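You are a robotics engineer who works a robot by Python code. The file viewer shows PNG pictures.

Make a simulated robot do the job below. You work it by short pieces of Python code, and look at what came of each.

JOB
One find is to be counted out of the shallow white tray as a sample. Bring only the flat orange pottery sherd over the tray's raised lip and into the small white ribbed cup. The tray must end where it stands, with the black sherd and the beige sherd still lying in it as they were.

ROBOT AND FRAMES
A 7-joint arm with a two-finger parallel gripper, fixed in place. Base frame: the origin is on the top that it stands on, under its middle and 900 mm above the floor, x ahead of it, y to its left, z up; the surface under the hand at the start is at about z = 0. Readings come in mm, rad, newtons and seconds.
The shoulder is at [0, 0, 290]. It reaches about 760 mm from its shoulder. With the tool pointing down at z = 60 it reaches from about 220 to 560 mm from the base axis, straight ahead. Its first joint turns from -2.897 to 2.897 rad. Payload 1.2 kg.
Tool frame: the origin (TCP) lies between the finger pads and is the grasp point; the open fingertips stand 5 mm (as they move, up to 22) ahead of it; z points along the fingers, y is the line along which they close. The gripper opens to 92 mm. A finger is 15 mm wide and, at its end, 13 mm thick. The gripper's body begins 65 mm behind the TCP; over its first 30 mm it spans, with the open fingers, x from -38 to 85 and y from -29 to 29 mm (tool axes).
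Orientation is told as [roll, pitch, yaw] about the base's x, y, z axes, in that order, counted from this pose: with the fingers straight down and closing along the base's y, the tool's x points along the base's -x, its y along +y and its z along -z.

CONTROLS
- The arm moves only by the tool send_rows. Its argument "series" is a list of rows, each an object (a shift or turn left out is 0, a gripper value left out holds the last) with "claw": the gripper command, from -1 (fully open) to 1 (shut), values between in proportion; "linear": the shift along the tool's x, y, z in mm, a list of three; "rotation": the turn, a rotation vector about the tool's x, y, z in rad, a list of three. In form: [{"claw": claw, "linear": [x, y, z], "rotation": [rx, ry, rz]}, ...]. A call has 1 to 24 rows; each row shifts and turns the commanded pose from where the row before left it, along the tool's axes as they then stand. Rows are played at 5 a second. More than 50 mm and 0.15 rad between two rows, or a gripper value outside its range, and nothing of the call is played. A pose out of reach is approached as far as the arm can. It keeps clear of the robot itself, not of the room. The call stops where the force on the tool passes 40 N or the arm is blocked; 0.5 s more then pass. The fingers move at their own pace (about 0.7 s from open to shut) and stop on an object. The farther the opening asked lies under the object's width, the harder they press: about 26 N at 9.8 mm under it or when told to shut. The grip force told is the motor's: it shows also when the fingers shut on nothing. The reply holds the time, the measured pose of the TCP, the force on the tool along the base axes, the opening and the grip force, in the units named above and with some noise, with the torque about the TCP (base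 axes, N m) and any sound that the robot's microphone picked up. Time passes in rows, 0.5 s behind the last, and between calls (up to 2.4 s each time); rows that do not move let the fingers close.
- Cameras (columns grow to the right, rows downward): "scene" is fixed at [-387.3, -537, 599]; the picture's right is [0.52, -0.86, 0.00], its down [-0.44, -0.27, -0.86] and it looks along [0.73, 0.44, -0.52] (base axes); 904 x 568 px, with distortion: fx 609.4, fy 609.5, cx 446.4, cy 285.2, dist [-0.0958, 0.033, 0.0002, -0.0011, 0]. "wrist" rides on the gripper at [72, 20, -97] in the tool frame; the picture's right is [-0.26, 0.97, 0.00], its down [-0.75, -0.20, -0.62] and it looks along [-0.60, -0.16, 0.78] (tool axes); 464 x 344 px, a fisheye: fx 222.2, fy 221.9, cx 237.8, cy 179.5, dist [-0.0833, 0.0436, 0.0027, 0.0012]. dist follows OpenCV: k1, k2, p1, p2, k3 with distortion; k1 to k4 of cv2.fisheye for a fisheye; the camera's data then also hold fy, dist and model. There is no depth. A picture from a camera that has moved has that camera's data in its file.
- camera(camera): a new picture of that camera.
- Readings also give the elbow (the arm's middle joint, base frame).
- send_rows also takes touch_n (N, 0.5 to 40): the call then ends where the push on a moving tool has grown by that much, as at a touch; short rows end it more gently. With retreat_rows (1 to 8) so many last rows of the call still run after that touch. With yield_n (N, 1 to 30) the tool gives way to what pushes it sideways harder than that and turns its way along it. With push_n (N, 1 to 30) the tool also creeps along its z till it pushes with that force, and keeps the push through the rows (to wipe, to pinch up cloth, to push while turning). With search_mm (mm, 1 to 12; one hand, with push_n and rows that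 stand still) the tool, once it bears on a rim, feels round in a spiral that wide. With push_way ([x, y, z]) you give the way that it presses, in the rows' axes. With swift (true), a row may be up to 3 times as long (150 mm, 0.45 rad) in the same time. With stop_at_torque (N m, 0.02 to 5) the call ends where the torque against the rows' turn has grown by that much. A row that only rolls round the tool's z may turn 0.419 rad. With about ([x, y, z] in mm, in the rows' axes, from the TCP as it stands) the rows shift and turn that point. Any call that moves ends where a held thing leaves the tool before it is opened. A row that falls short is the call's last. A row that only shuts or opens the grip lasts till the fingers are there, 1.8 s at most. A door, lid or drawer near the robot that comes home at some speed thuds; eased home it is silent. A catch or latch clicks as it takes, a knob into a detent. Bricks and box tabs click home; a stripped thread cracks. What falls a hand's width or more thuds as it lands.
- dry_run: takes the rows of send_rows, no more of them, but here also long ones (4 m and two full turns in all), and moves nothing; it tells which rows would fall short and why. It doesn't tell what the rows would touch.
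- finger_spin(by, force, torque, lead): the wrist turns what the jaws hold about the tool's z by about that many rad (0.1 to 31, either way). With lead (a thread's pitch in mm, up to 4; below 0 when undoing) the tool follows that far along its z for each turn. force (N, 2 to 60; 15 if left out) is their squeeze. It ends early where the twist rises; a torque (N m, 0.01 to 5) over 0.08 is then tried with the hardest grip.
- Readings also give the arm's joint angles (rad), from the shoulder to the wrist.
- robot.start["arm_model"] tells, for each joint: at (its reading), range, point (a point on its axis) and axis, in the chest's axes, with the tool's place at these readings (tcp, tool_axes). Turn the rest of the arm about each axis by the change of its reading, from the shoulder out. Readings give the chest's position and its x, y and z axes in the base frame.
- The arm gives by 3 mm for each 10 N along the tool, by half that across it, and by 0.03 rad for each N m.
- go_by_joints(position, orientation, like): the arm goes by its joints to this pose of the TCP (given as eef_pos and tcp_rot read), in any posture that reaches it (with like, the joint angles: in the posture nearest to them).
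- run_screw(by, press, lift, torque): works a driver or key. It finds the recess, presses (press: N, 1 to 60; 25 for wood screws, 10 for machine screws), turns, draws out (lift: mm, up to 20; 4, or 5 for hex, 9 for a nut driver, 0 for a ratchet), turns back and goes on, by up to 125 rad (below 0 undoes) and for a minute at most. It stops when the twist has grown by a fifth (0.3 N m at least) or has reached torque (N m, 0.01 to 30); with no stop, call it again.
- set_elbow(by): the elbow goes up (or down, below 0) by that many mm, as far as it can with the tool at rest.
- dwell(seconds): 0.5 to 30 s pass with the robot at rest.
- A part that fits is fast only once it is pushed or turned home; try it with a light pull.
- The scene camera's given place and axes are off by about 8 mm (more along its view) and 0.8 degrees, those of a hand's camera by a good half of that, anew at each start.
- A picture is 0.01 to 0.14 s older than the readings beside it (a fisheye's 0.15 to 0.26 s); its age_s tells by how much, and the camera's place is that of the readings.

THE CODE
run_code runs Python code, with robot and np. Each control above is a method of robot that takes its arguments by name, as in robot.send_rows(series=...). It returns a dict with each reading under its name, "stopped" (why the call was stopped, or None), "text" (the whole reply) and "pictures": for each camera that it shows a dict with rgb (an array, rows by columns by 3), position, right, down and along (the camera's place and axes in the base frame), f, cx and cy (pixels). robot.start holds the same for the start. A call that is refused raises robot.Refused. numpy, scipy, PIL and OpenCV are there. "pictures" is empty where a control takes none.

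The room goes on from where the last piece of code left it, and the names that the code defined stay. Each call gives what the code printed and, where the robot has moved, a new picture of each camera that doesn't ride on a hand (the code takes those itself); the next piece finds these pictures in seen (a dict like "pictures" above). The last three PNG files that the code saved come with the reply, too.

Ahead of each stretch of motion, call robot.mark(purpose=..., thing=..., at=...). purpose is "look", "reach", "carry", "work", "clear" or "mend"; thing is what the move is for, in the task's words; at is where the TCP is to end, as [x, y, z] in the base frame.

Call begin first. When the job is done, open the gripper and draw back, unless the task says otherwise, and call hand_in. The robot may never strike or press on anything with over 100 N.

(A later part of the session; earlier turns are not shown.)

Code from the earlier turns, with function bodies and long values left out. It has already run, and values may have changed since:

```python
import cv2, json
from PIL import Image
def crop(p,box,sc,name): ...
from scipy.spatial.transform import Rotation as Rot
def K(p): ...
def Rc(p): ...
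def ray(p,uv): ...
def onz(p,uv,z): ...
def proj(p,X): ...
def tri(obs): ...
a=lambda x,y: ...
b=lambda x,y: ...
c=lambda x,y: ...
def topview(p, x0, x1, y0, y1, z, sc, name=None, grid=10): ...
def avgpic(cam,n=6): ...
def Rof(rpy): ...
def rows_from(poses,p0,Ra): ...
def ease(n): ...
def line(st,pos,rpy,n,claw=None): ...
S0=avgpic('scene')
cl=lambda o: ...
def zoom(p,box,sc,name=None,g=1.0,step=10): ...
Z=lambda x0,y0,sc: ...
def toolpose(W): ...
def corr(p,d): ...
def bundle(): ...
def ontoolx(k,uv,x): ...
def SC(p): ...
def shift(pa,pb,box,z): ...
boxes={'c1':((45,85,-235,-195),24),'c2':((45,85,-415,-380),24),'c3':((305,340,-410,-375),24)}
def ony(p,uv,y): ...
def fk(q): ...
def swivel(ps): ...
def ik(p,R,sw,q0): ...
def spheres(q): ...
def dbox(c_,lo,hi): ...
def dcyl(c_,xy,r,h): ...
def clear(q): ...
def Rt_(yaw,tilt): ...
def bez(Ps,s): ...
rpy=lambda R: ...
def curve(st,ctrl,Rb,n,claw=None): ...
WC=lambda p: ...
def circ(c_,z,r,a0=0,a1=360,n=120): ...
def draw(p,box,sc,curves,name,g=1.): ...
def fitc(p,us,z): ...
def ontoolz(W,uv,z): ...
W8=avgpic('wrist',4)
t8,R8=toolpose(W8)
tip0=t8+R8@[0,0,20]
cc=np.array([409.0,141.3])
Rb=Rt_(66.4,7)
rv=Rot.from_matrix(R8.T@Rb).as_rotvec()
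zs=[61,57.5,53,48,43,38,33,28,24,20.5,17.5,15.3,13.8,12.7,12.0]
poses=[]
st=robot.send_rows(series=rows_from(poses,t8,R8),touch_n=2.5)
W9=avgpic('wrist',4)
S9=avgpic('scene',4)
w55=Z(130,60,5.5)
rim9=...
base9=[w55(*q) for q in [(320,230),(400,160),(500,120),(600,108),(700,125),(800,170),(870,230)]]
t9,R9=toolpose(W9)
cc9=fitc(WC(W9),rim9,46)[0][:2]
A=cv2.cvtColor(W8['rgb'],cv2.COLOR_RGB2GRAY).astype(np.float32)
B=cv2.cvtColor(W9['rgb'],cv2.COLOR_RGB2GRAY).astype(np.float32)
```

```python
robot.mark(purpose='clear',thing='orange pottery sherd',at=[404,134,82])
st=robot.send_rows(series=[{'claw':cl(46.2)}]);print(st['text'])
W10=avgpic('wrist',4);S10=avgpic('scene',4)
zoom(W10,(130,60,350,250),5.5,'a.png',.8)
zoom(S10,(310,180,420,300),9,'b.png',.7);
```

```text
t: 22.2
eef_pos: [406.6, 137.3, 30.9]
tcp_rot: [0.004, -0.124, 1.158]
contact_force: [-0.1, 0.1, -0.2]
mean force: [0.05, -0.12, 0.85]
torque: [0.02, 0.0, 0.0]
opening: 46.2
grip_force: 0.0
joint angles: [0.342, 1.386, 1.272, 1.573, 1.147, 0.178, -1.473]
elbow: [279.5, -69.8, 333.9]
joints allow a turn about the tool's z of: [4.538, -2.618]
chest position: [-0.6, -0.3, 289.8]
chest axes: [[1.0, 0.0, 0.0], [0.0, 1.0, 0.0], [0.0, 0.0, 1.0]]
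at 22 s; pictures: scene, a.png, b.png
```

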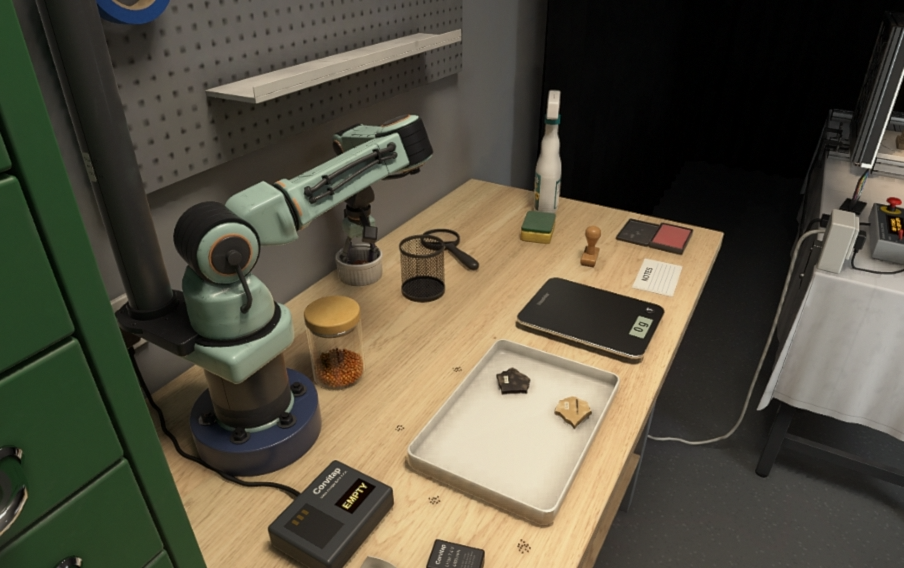

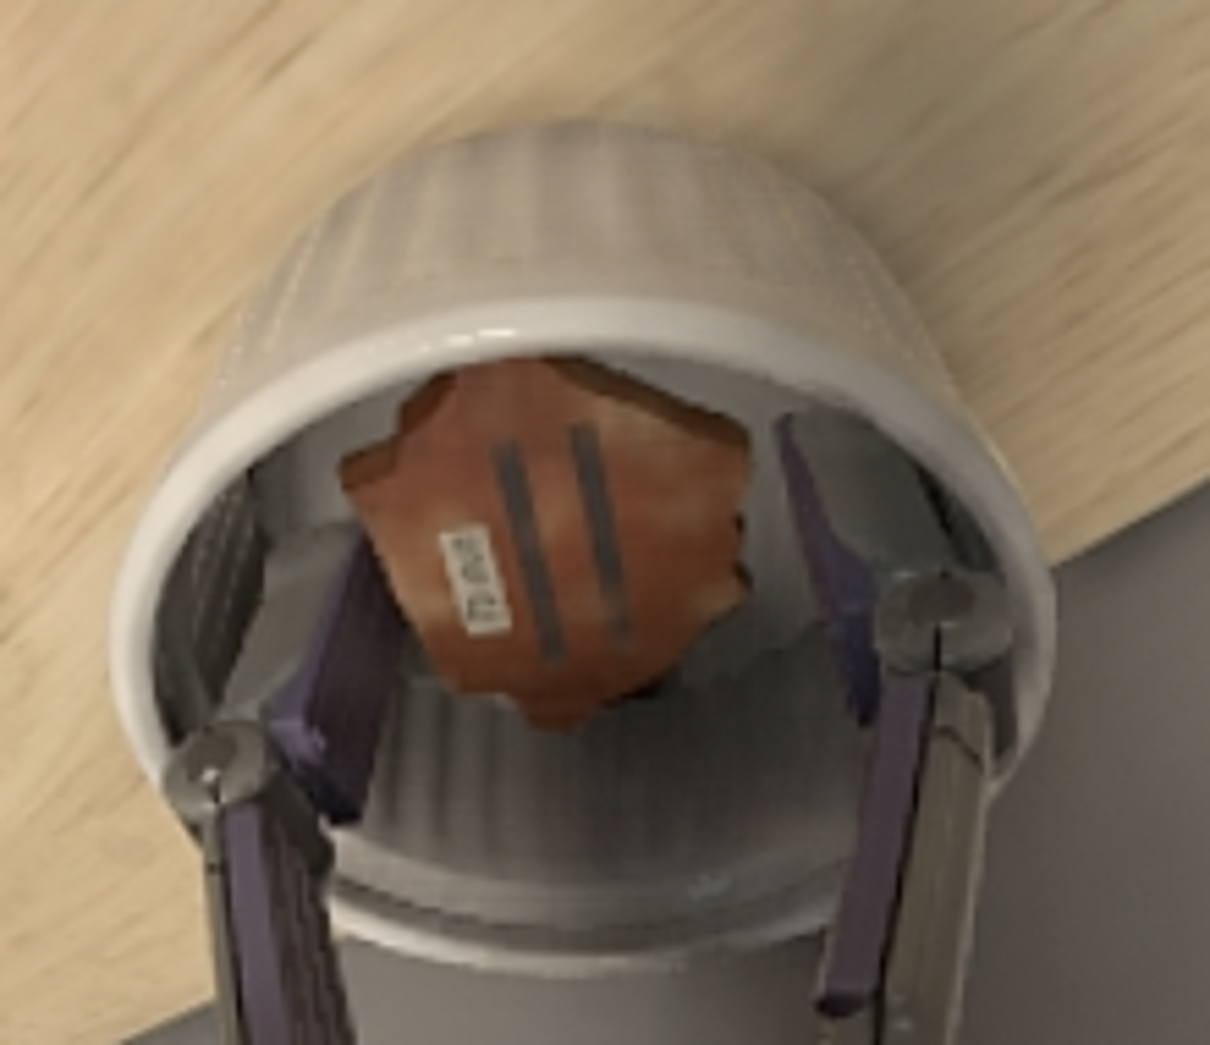

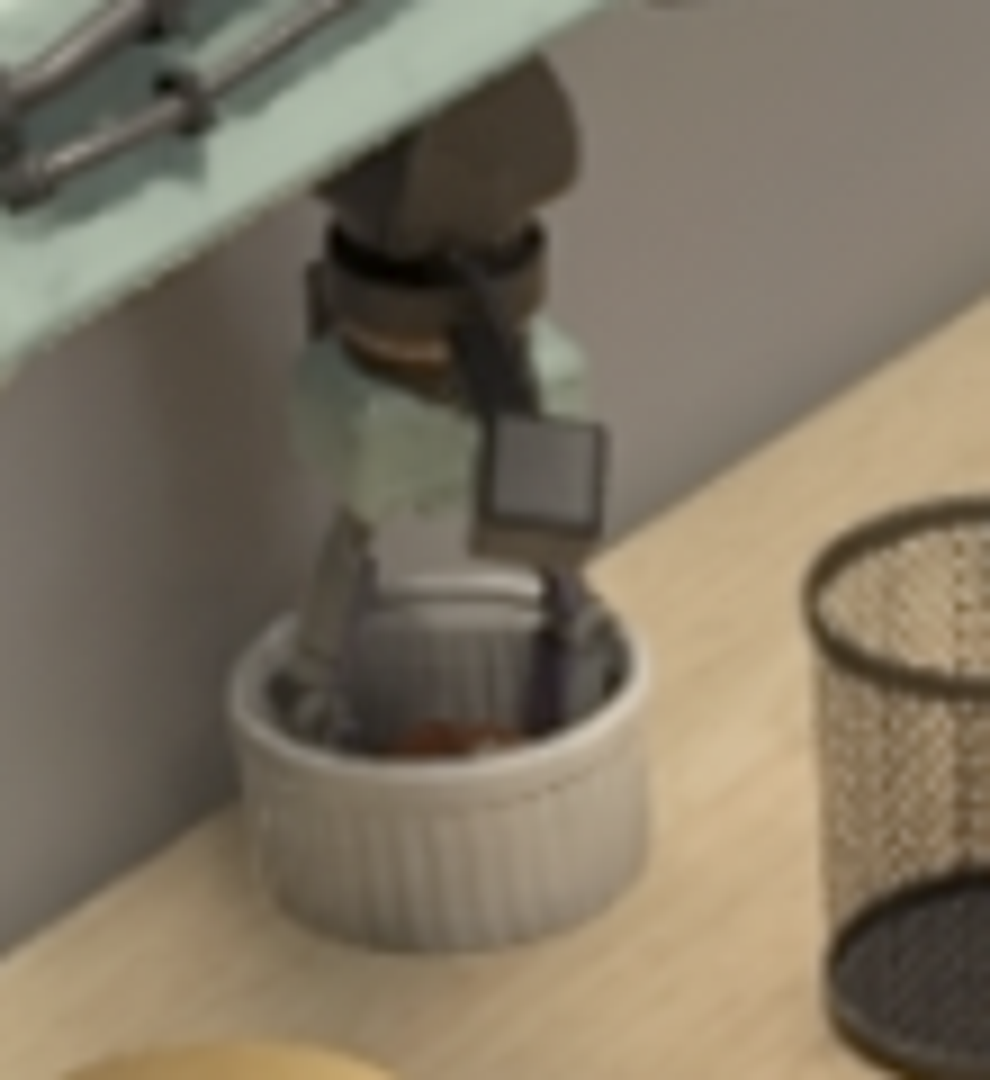

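```python
t10,R10=toolpose(W10);tipA=t10+R10@[0,0,20]
def uprows(t,R,dzs,Rb,dy=0):
    tip=t+R@[0,0,20];rv=Rot.from_matrix(R.T@Rb).as_rotvec();poses=[]
    for dz in dzs:
        s=dz/dzs[-1];Q=R@Rot.from_rotvec(rv*s).as_matrix();poses.append((tip+R[:,1]*dy*min(1,2*s)+[0,0,dz]-Q[:,2]*20,Q,None))
    return poses
st=robot.send_rows(series=rows_from(uprows(t10,R10,[2,6,12,17,20],R10,.5),t10,R10));print(st['text'])
W11=avgpic('wrist',3);S11=avgpic('scene',3)
zoom(W11,(130,50,350,240),5.5,'a.png',.8)
zoom(S11,(310,180,420,300),9,'b.png',.7);
```

```text
t: 23.6
eef_pos: [407.6, 138.0, 51.6]
tcp_rot: [0.004, -0.124, 1.158]
contact_force: [0.5, -0.3, -0.8]
torque: [0.01, -0.01, -0.02]
opening: 46.2
grip_force: 0.1
joint angles: [0.351, 1.339, 1.295, 1.593, 1.164, 0.216, -1.457]
elbow: [277.3, -70.1, 349.0]
joints allow a turn about the tool's z of: [4.538, -2.618]
chest position: [-0.6, -0.3, 289.8]
chest axes: [[1.0, 0.0, 0.0], [0.0, 1.0, 0.0], [0.0, 0.0, 1.0]]
at 24 s; pictures: scene, a.png, b.png
```

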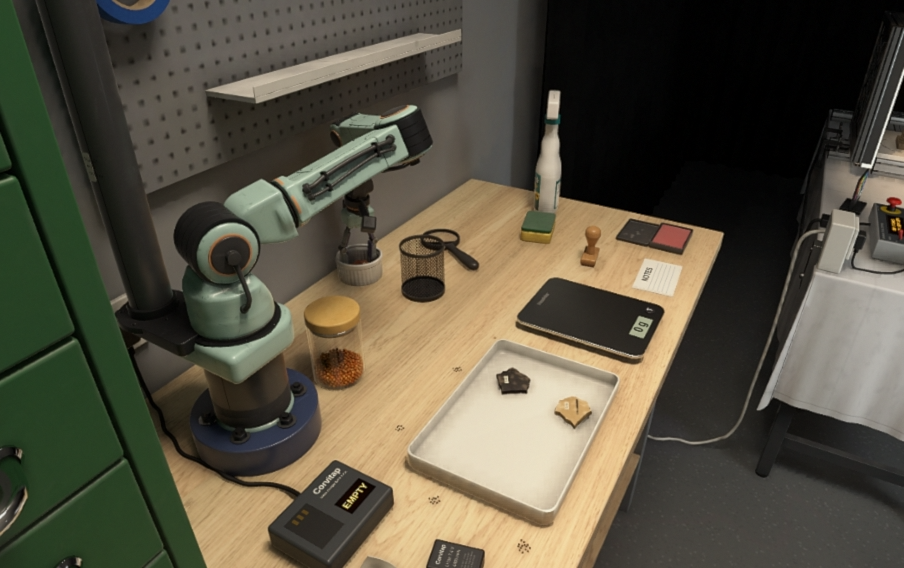

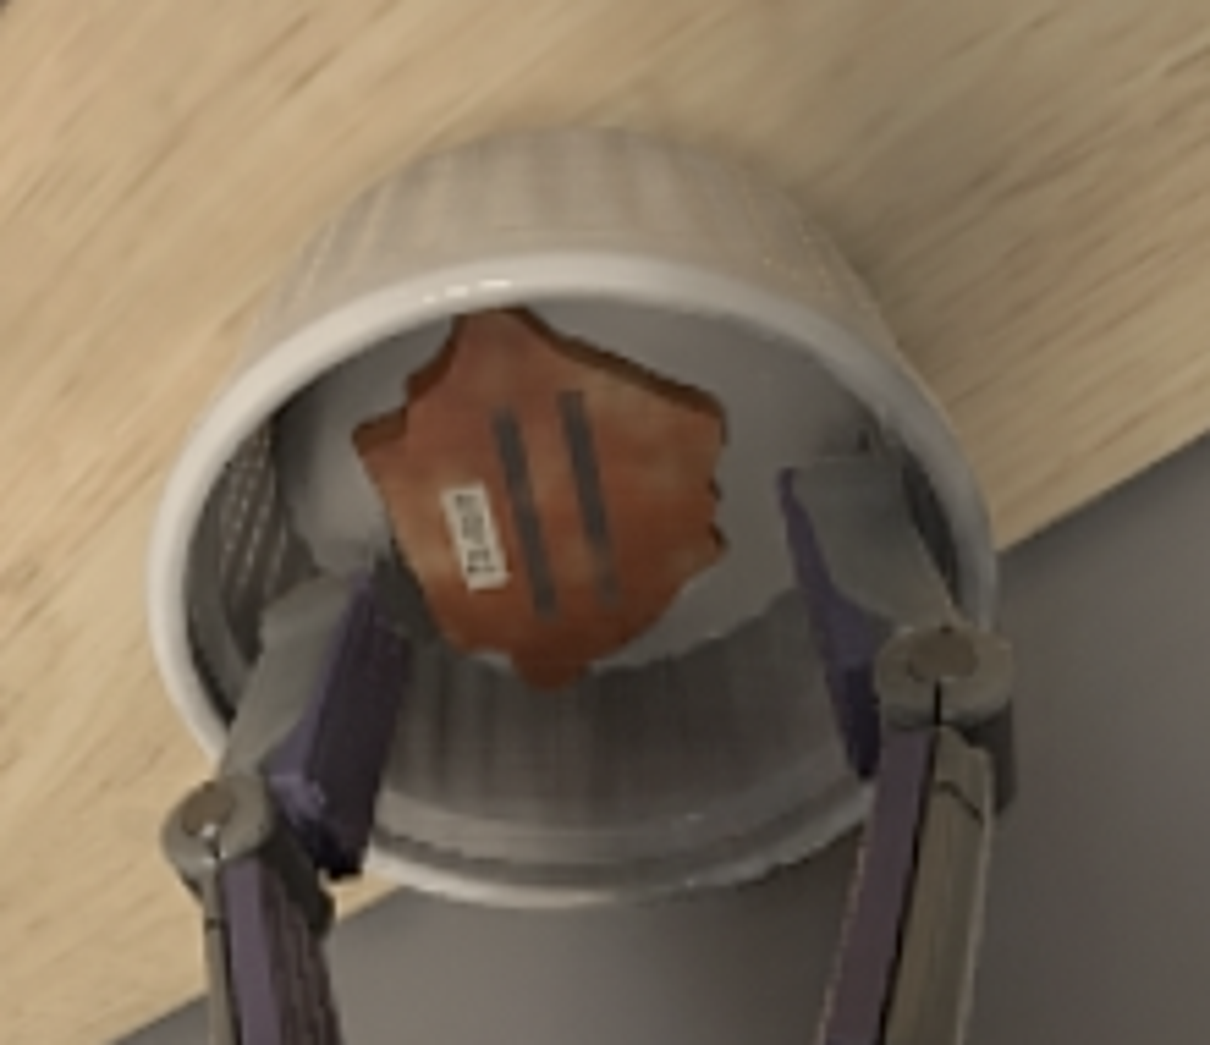

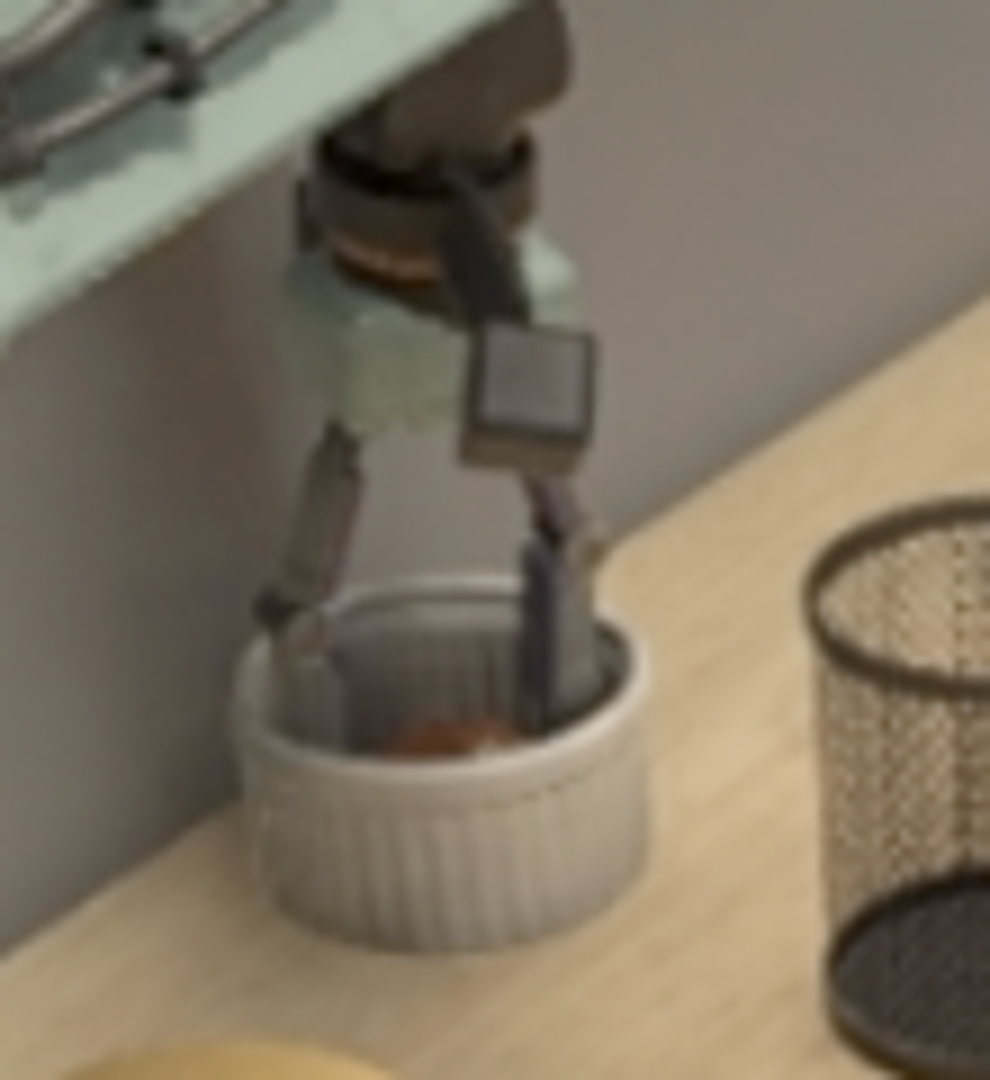

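```python
t11,R11=toolpose(W11);Rb=Rt_(66,11)
poses=uprows(t11,R11,[4,11,19,26],Rb)
pS=poses[-1][0];end=np.array([305,-115,170.])
ss=[.025,.075,.15,.24,.34,.44,.54,.64,.73,.81,.88,.935,.975,1]
for s in ss:
    p=bez([pS,[350,100,86],[300,45,82],[305,-40,105],end],s);poses.append((p,Rb,-1 if p[1]<-60 else None))
q=np.array(st['joint angles']);worst={}
for p,R,_ in poses:
    q,e=ik(p,R,np.radians(60),q)
    for k,v in clear(q).items():
        v=v[0] if isinstance(v,tuple) else v; worst[k]=min(worst.get(k,999),v)
print(worst,[p.round().tolist() for p,_,_ in poses])
rows=rows_from(poses,t11,R11);d=robot.dry_run(series=rows)['text'];print(d)
if 'every row' in d and worst['shelf']>=10 and worst['jar']>20 and worst['sherd-pen']>15:
    robot.mark(purpose='clear',thing='small white ribbed cup',at=end.tolist())
    st=robot.send_rows(series=rows);print(st['text'])
    W12=avgpic('wrist',3);S12=avgpic('scene',4)
    zoom(W12,(0,0,464,344),2.5,'a.png',.8)
    zoom(S12,(310,200,420,300),9,'b.png',.7)
    A=S0['rgb'];B=S12['rgb'];Image.fromarray(np.dstack([A[...,1],B[...,1],B[...,1]])).resize((1356,852)).save('c.png')
    for n,(bx,z) in dict(boxes,black=((225,290,-290,-225),12),beige=((215,285,-390,-325),12),cup=((355,450,85,180),45)).items(): print(n,shift(S0,S12,bx,z))
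```

```text
{'shelf': 17, 'peg': 5, 'wall': 10, 'pen': 51, 'jar': 56, 'sherd-pen': 27} [[408.0, 140.0, 55.0], [407.0, 140.0, 62.0], [407.0, 140.0, 70.0], [407.0, 139.0, 77.0], [401.0, 135.0, 78.0], [390.0, 127.0, 80.0], [374.0, 113.0, 81.0], [357.0, 96.0, 83.0], [340.0, 73.0, 86.0], [327.0, 49.0, 90.0], [317.0, 23.0, 97.0], [310.0, -6.0, 106.0], [307.0, -32.0, 117.0], [305.0, -57.0, 129.0], [305.0, -78.0, 142.0], [305.0, -95.0, 154.0], [305.0, -107.0, 164.0], [305.0, -115.0, 170.0]]
every row is in reach
t: 27.6
eef_pos: [302.8, -117.0, 170.6]
tcp_rot: [0.0, -0.187, 1.151]
contact_force: [-0.2, 0.4, 0.1]
torque: [0.01, 0.02, 0.01]
opening: 92.0
grip_force: 0.1
joint angles: [1.4, 1.042, 1.618, 2.049, 1.145, 0.555, -1.902]
elbow: [72.2, -239.2, 438.5]
joints allow a turn about the tool's z of: [4.887, -1.222]
chest position: [-0.6, -0.3, 289.8]
chest axes: [[1.0, 0.0, 0.0], [0.0, 1.0, 0.0], [0.0, 0.0, 1.0]]
c1 (-2.3, -0.7, 0.96)
c2 (-2.0, -0.7, 0.77)
c3 (-2.3, -0.7, 0.99)
black (-3.7, -1.0, 1.0)
beige (-4.0, 0.7, 0.92)
cup (1.3, -0.7, 0.92)
at 28 s; pictures: scene, a.png, b.png, c.png
```

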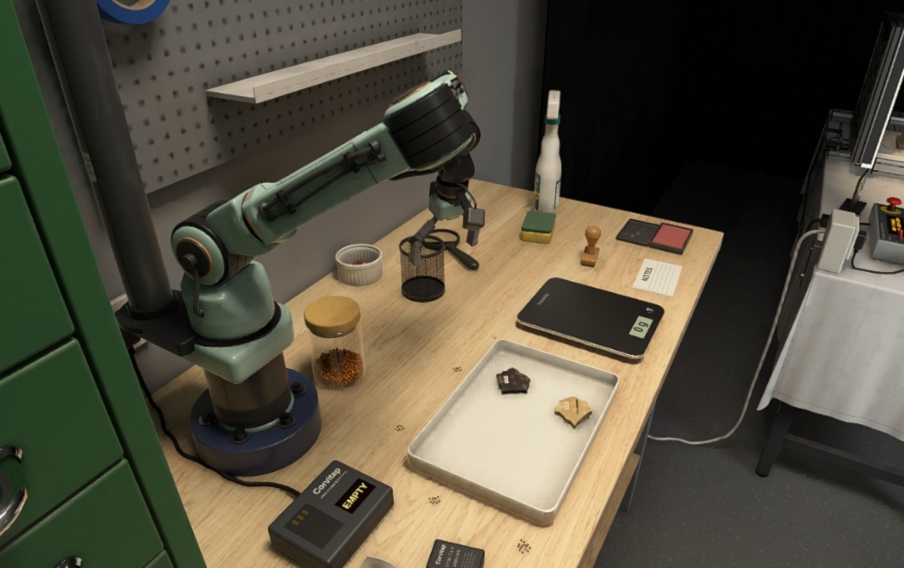

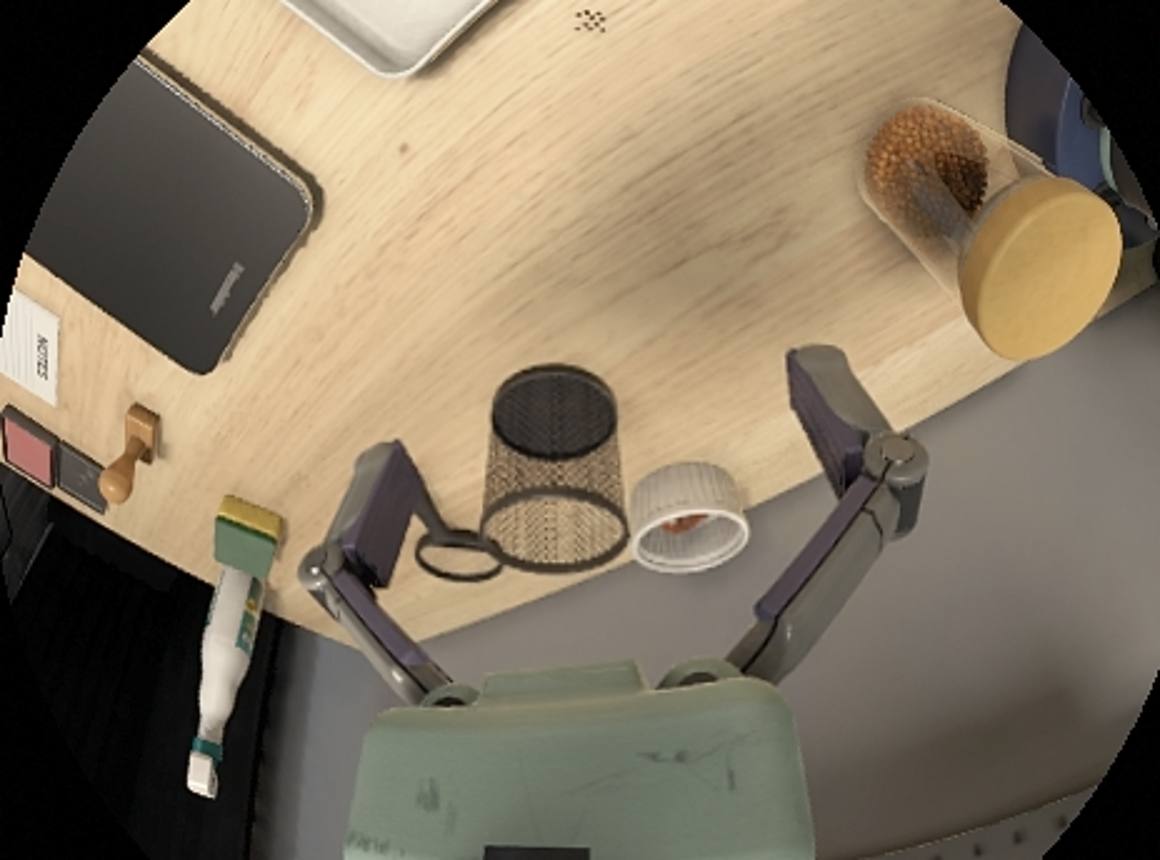

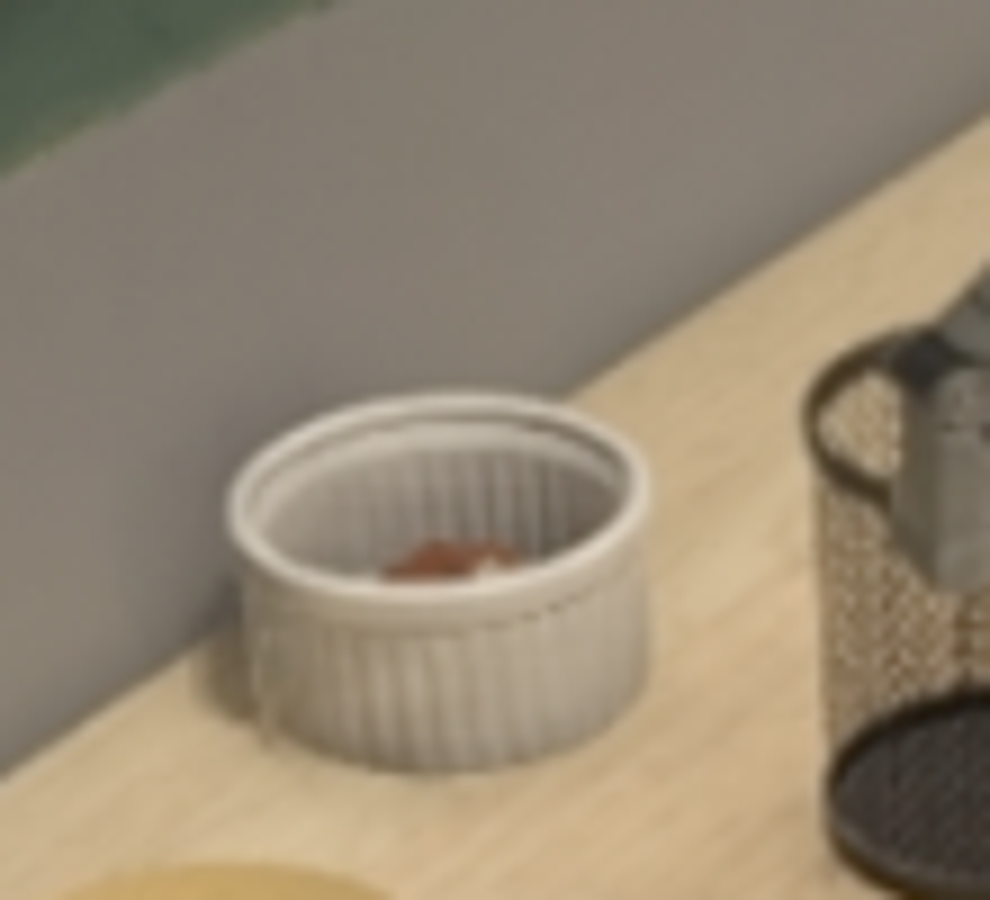

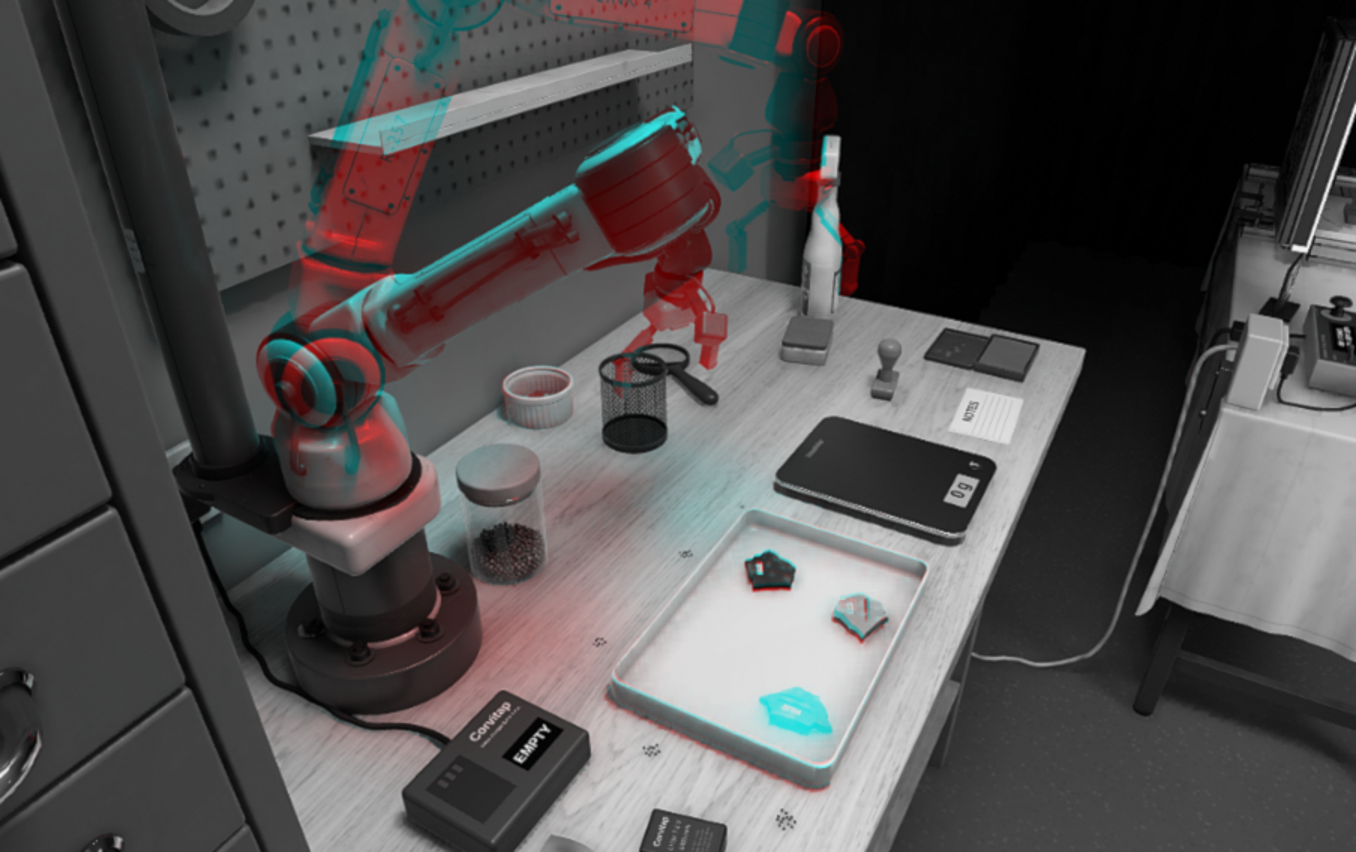

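Request:
hand_in()

```text
Handed in.
```

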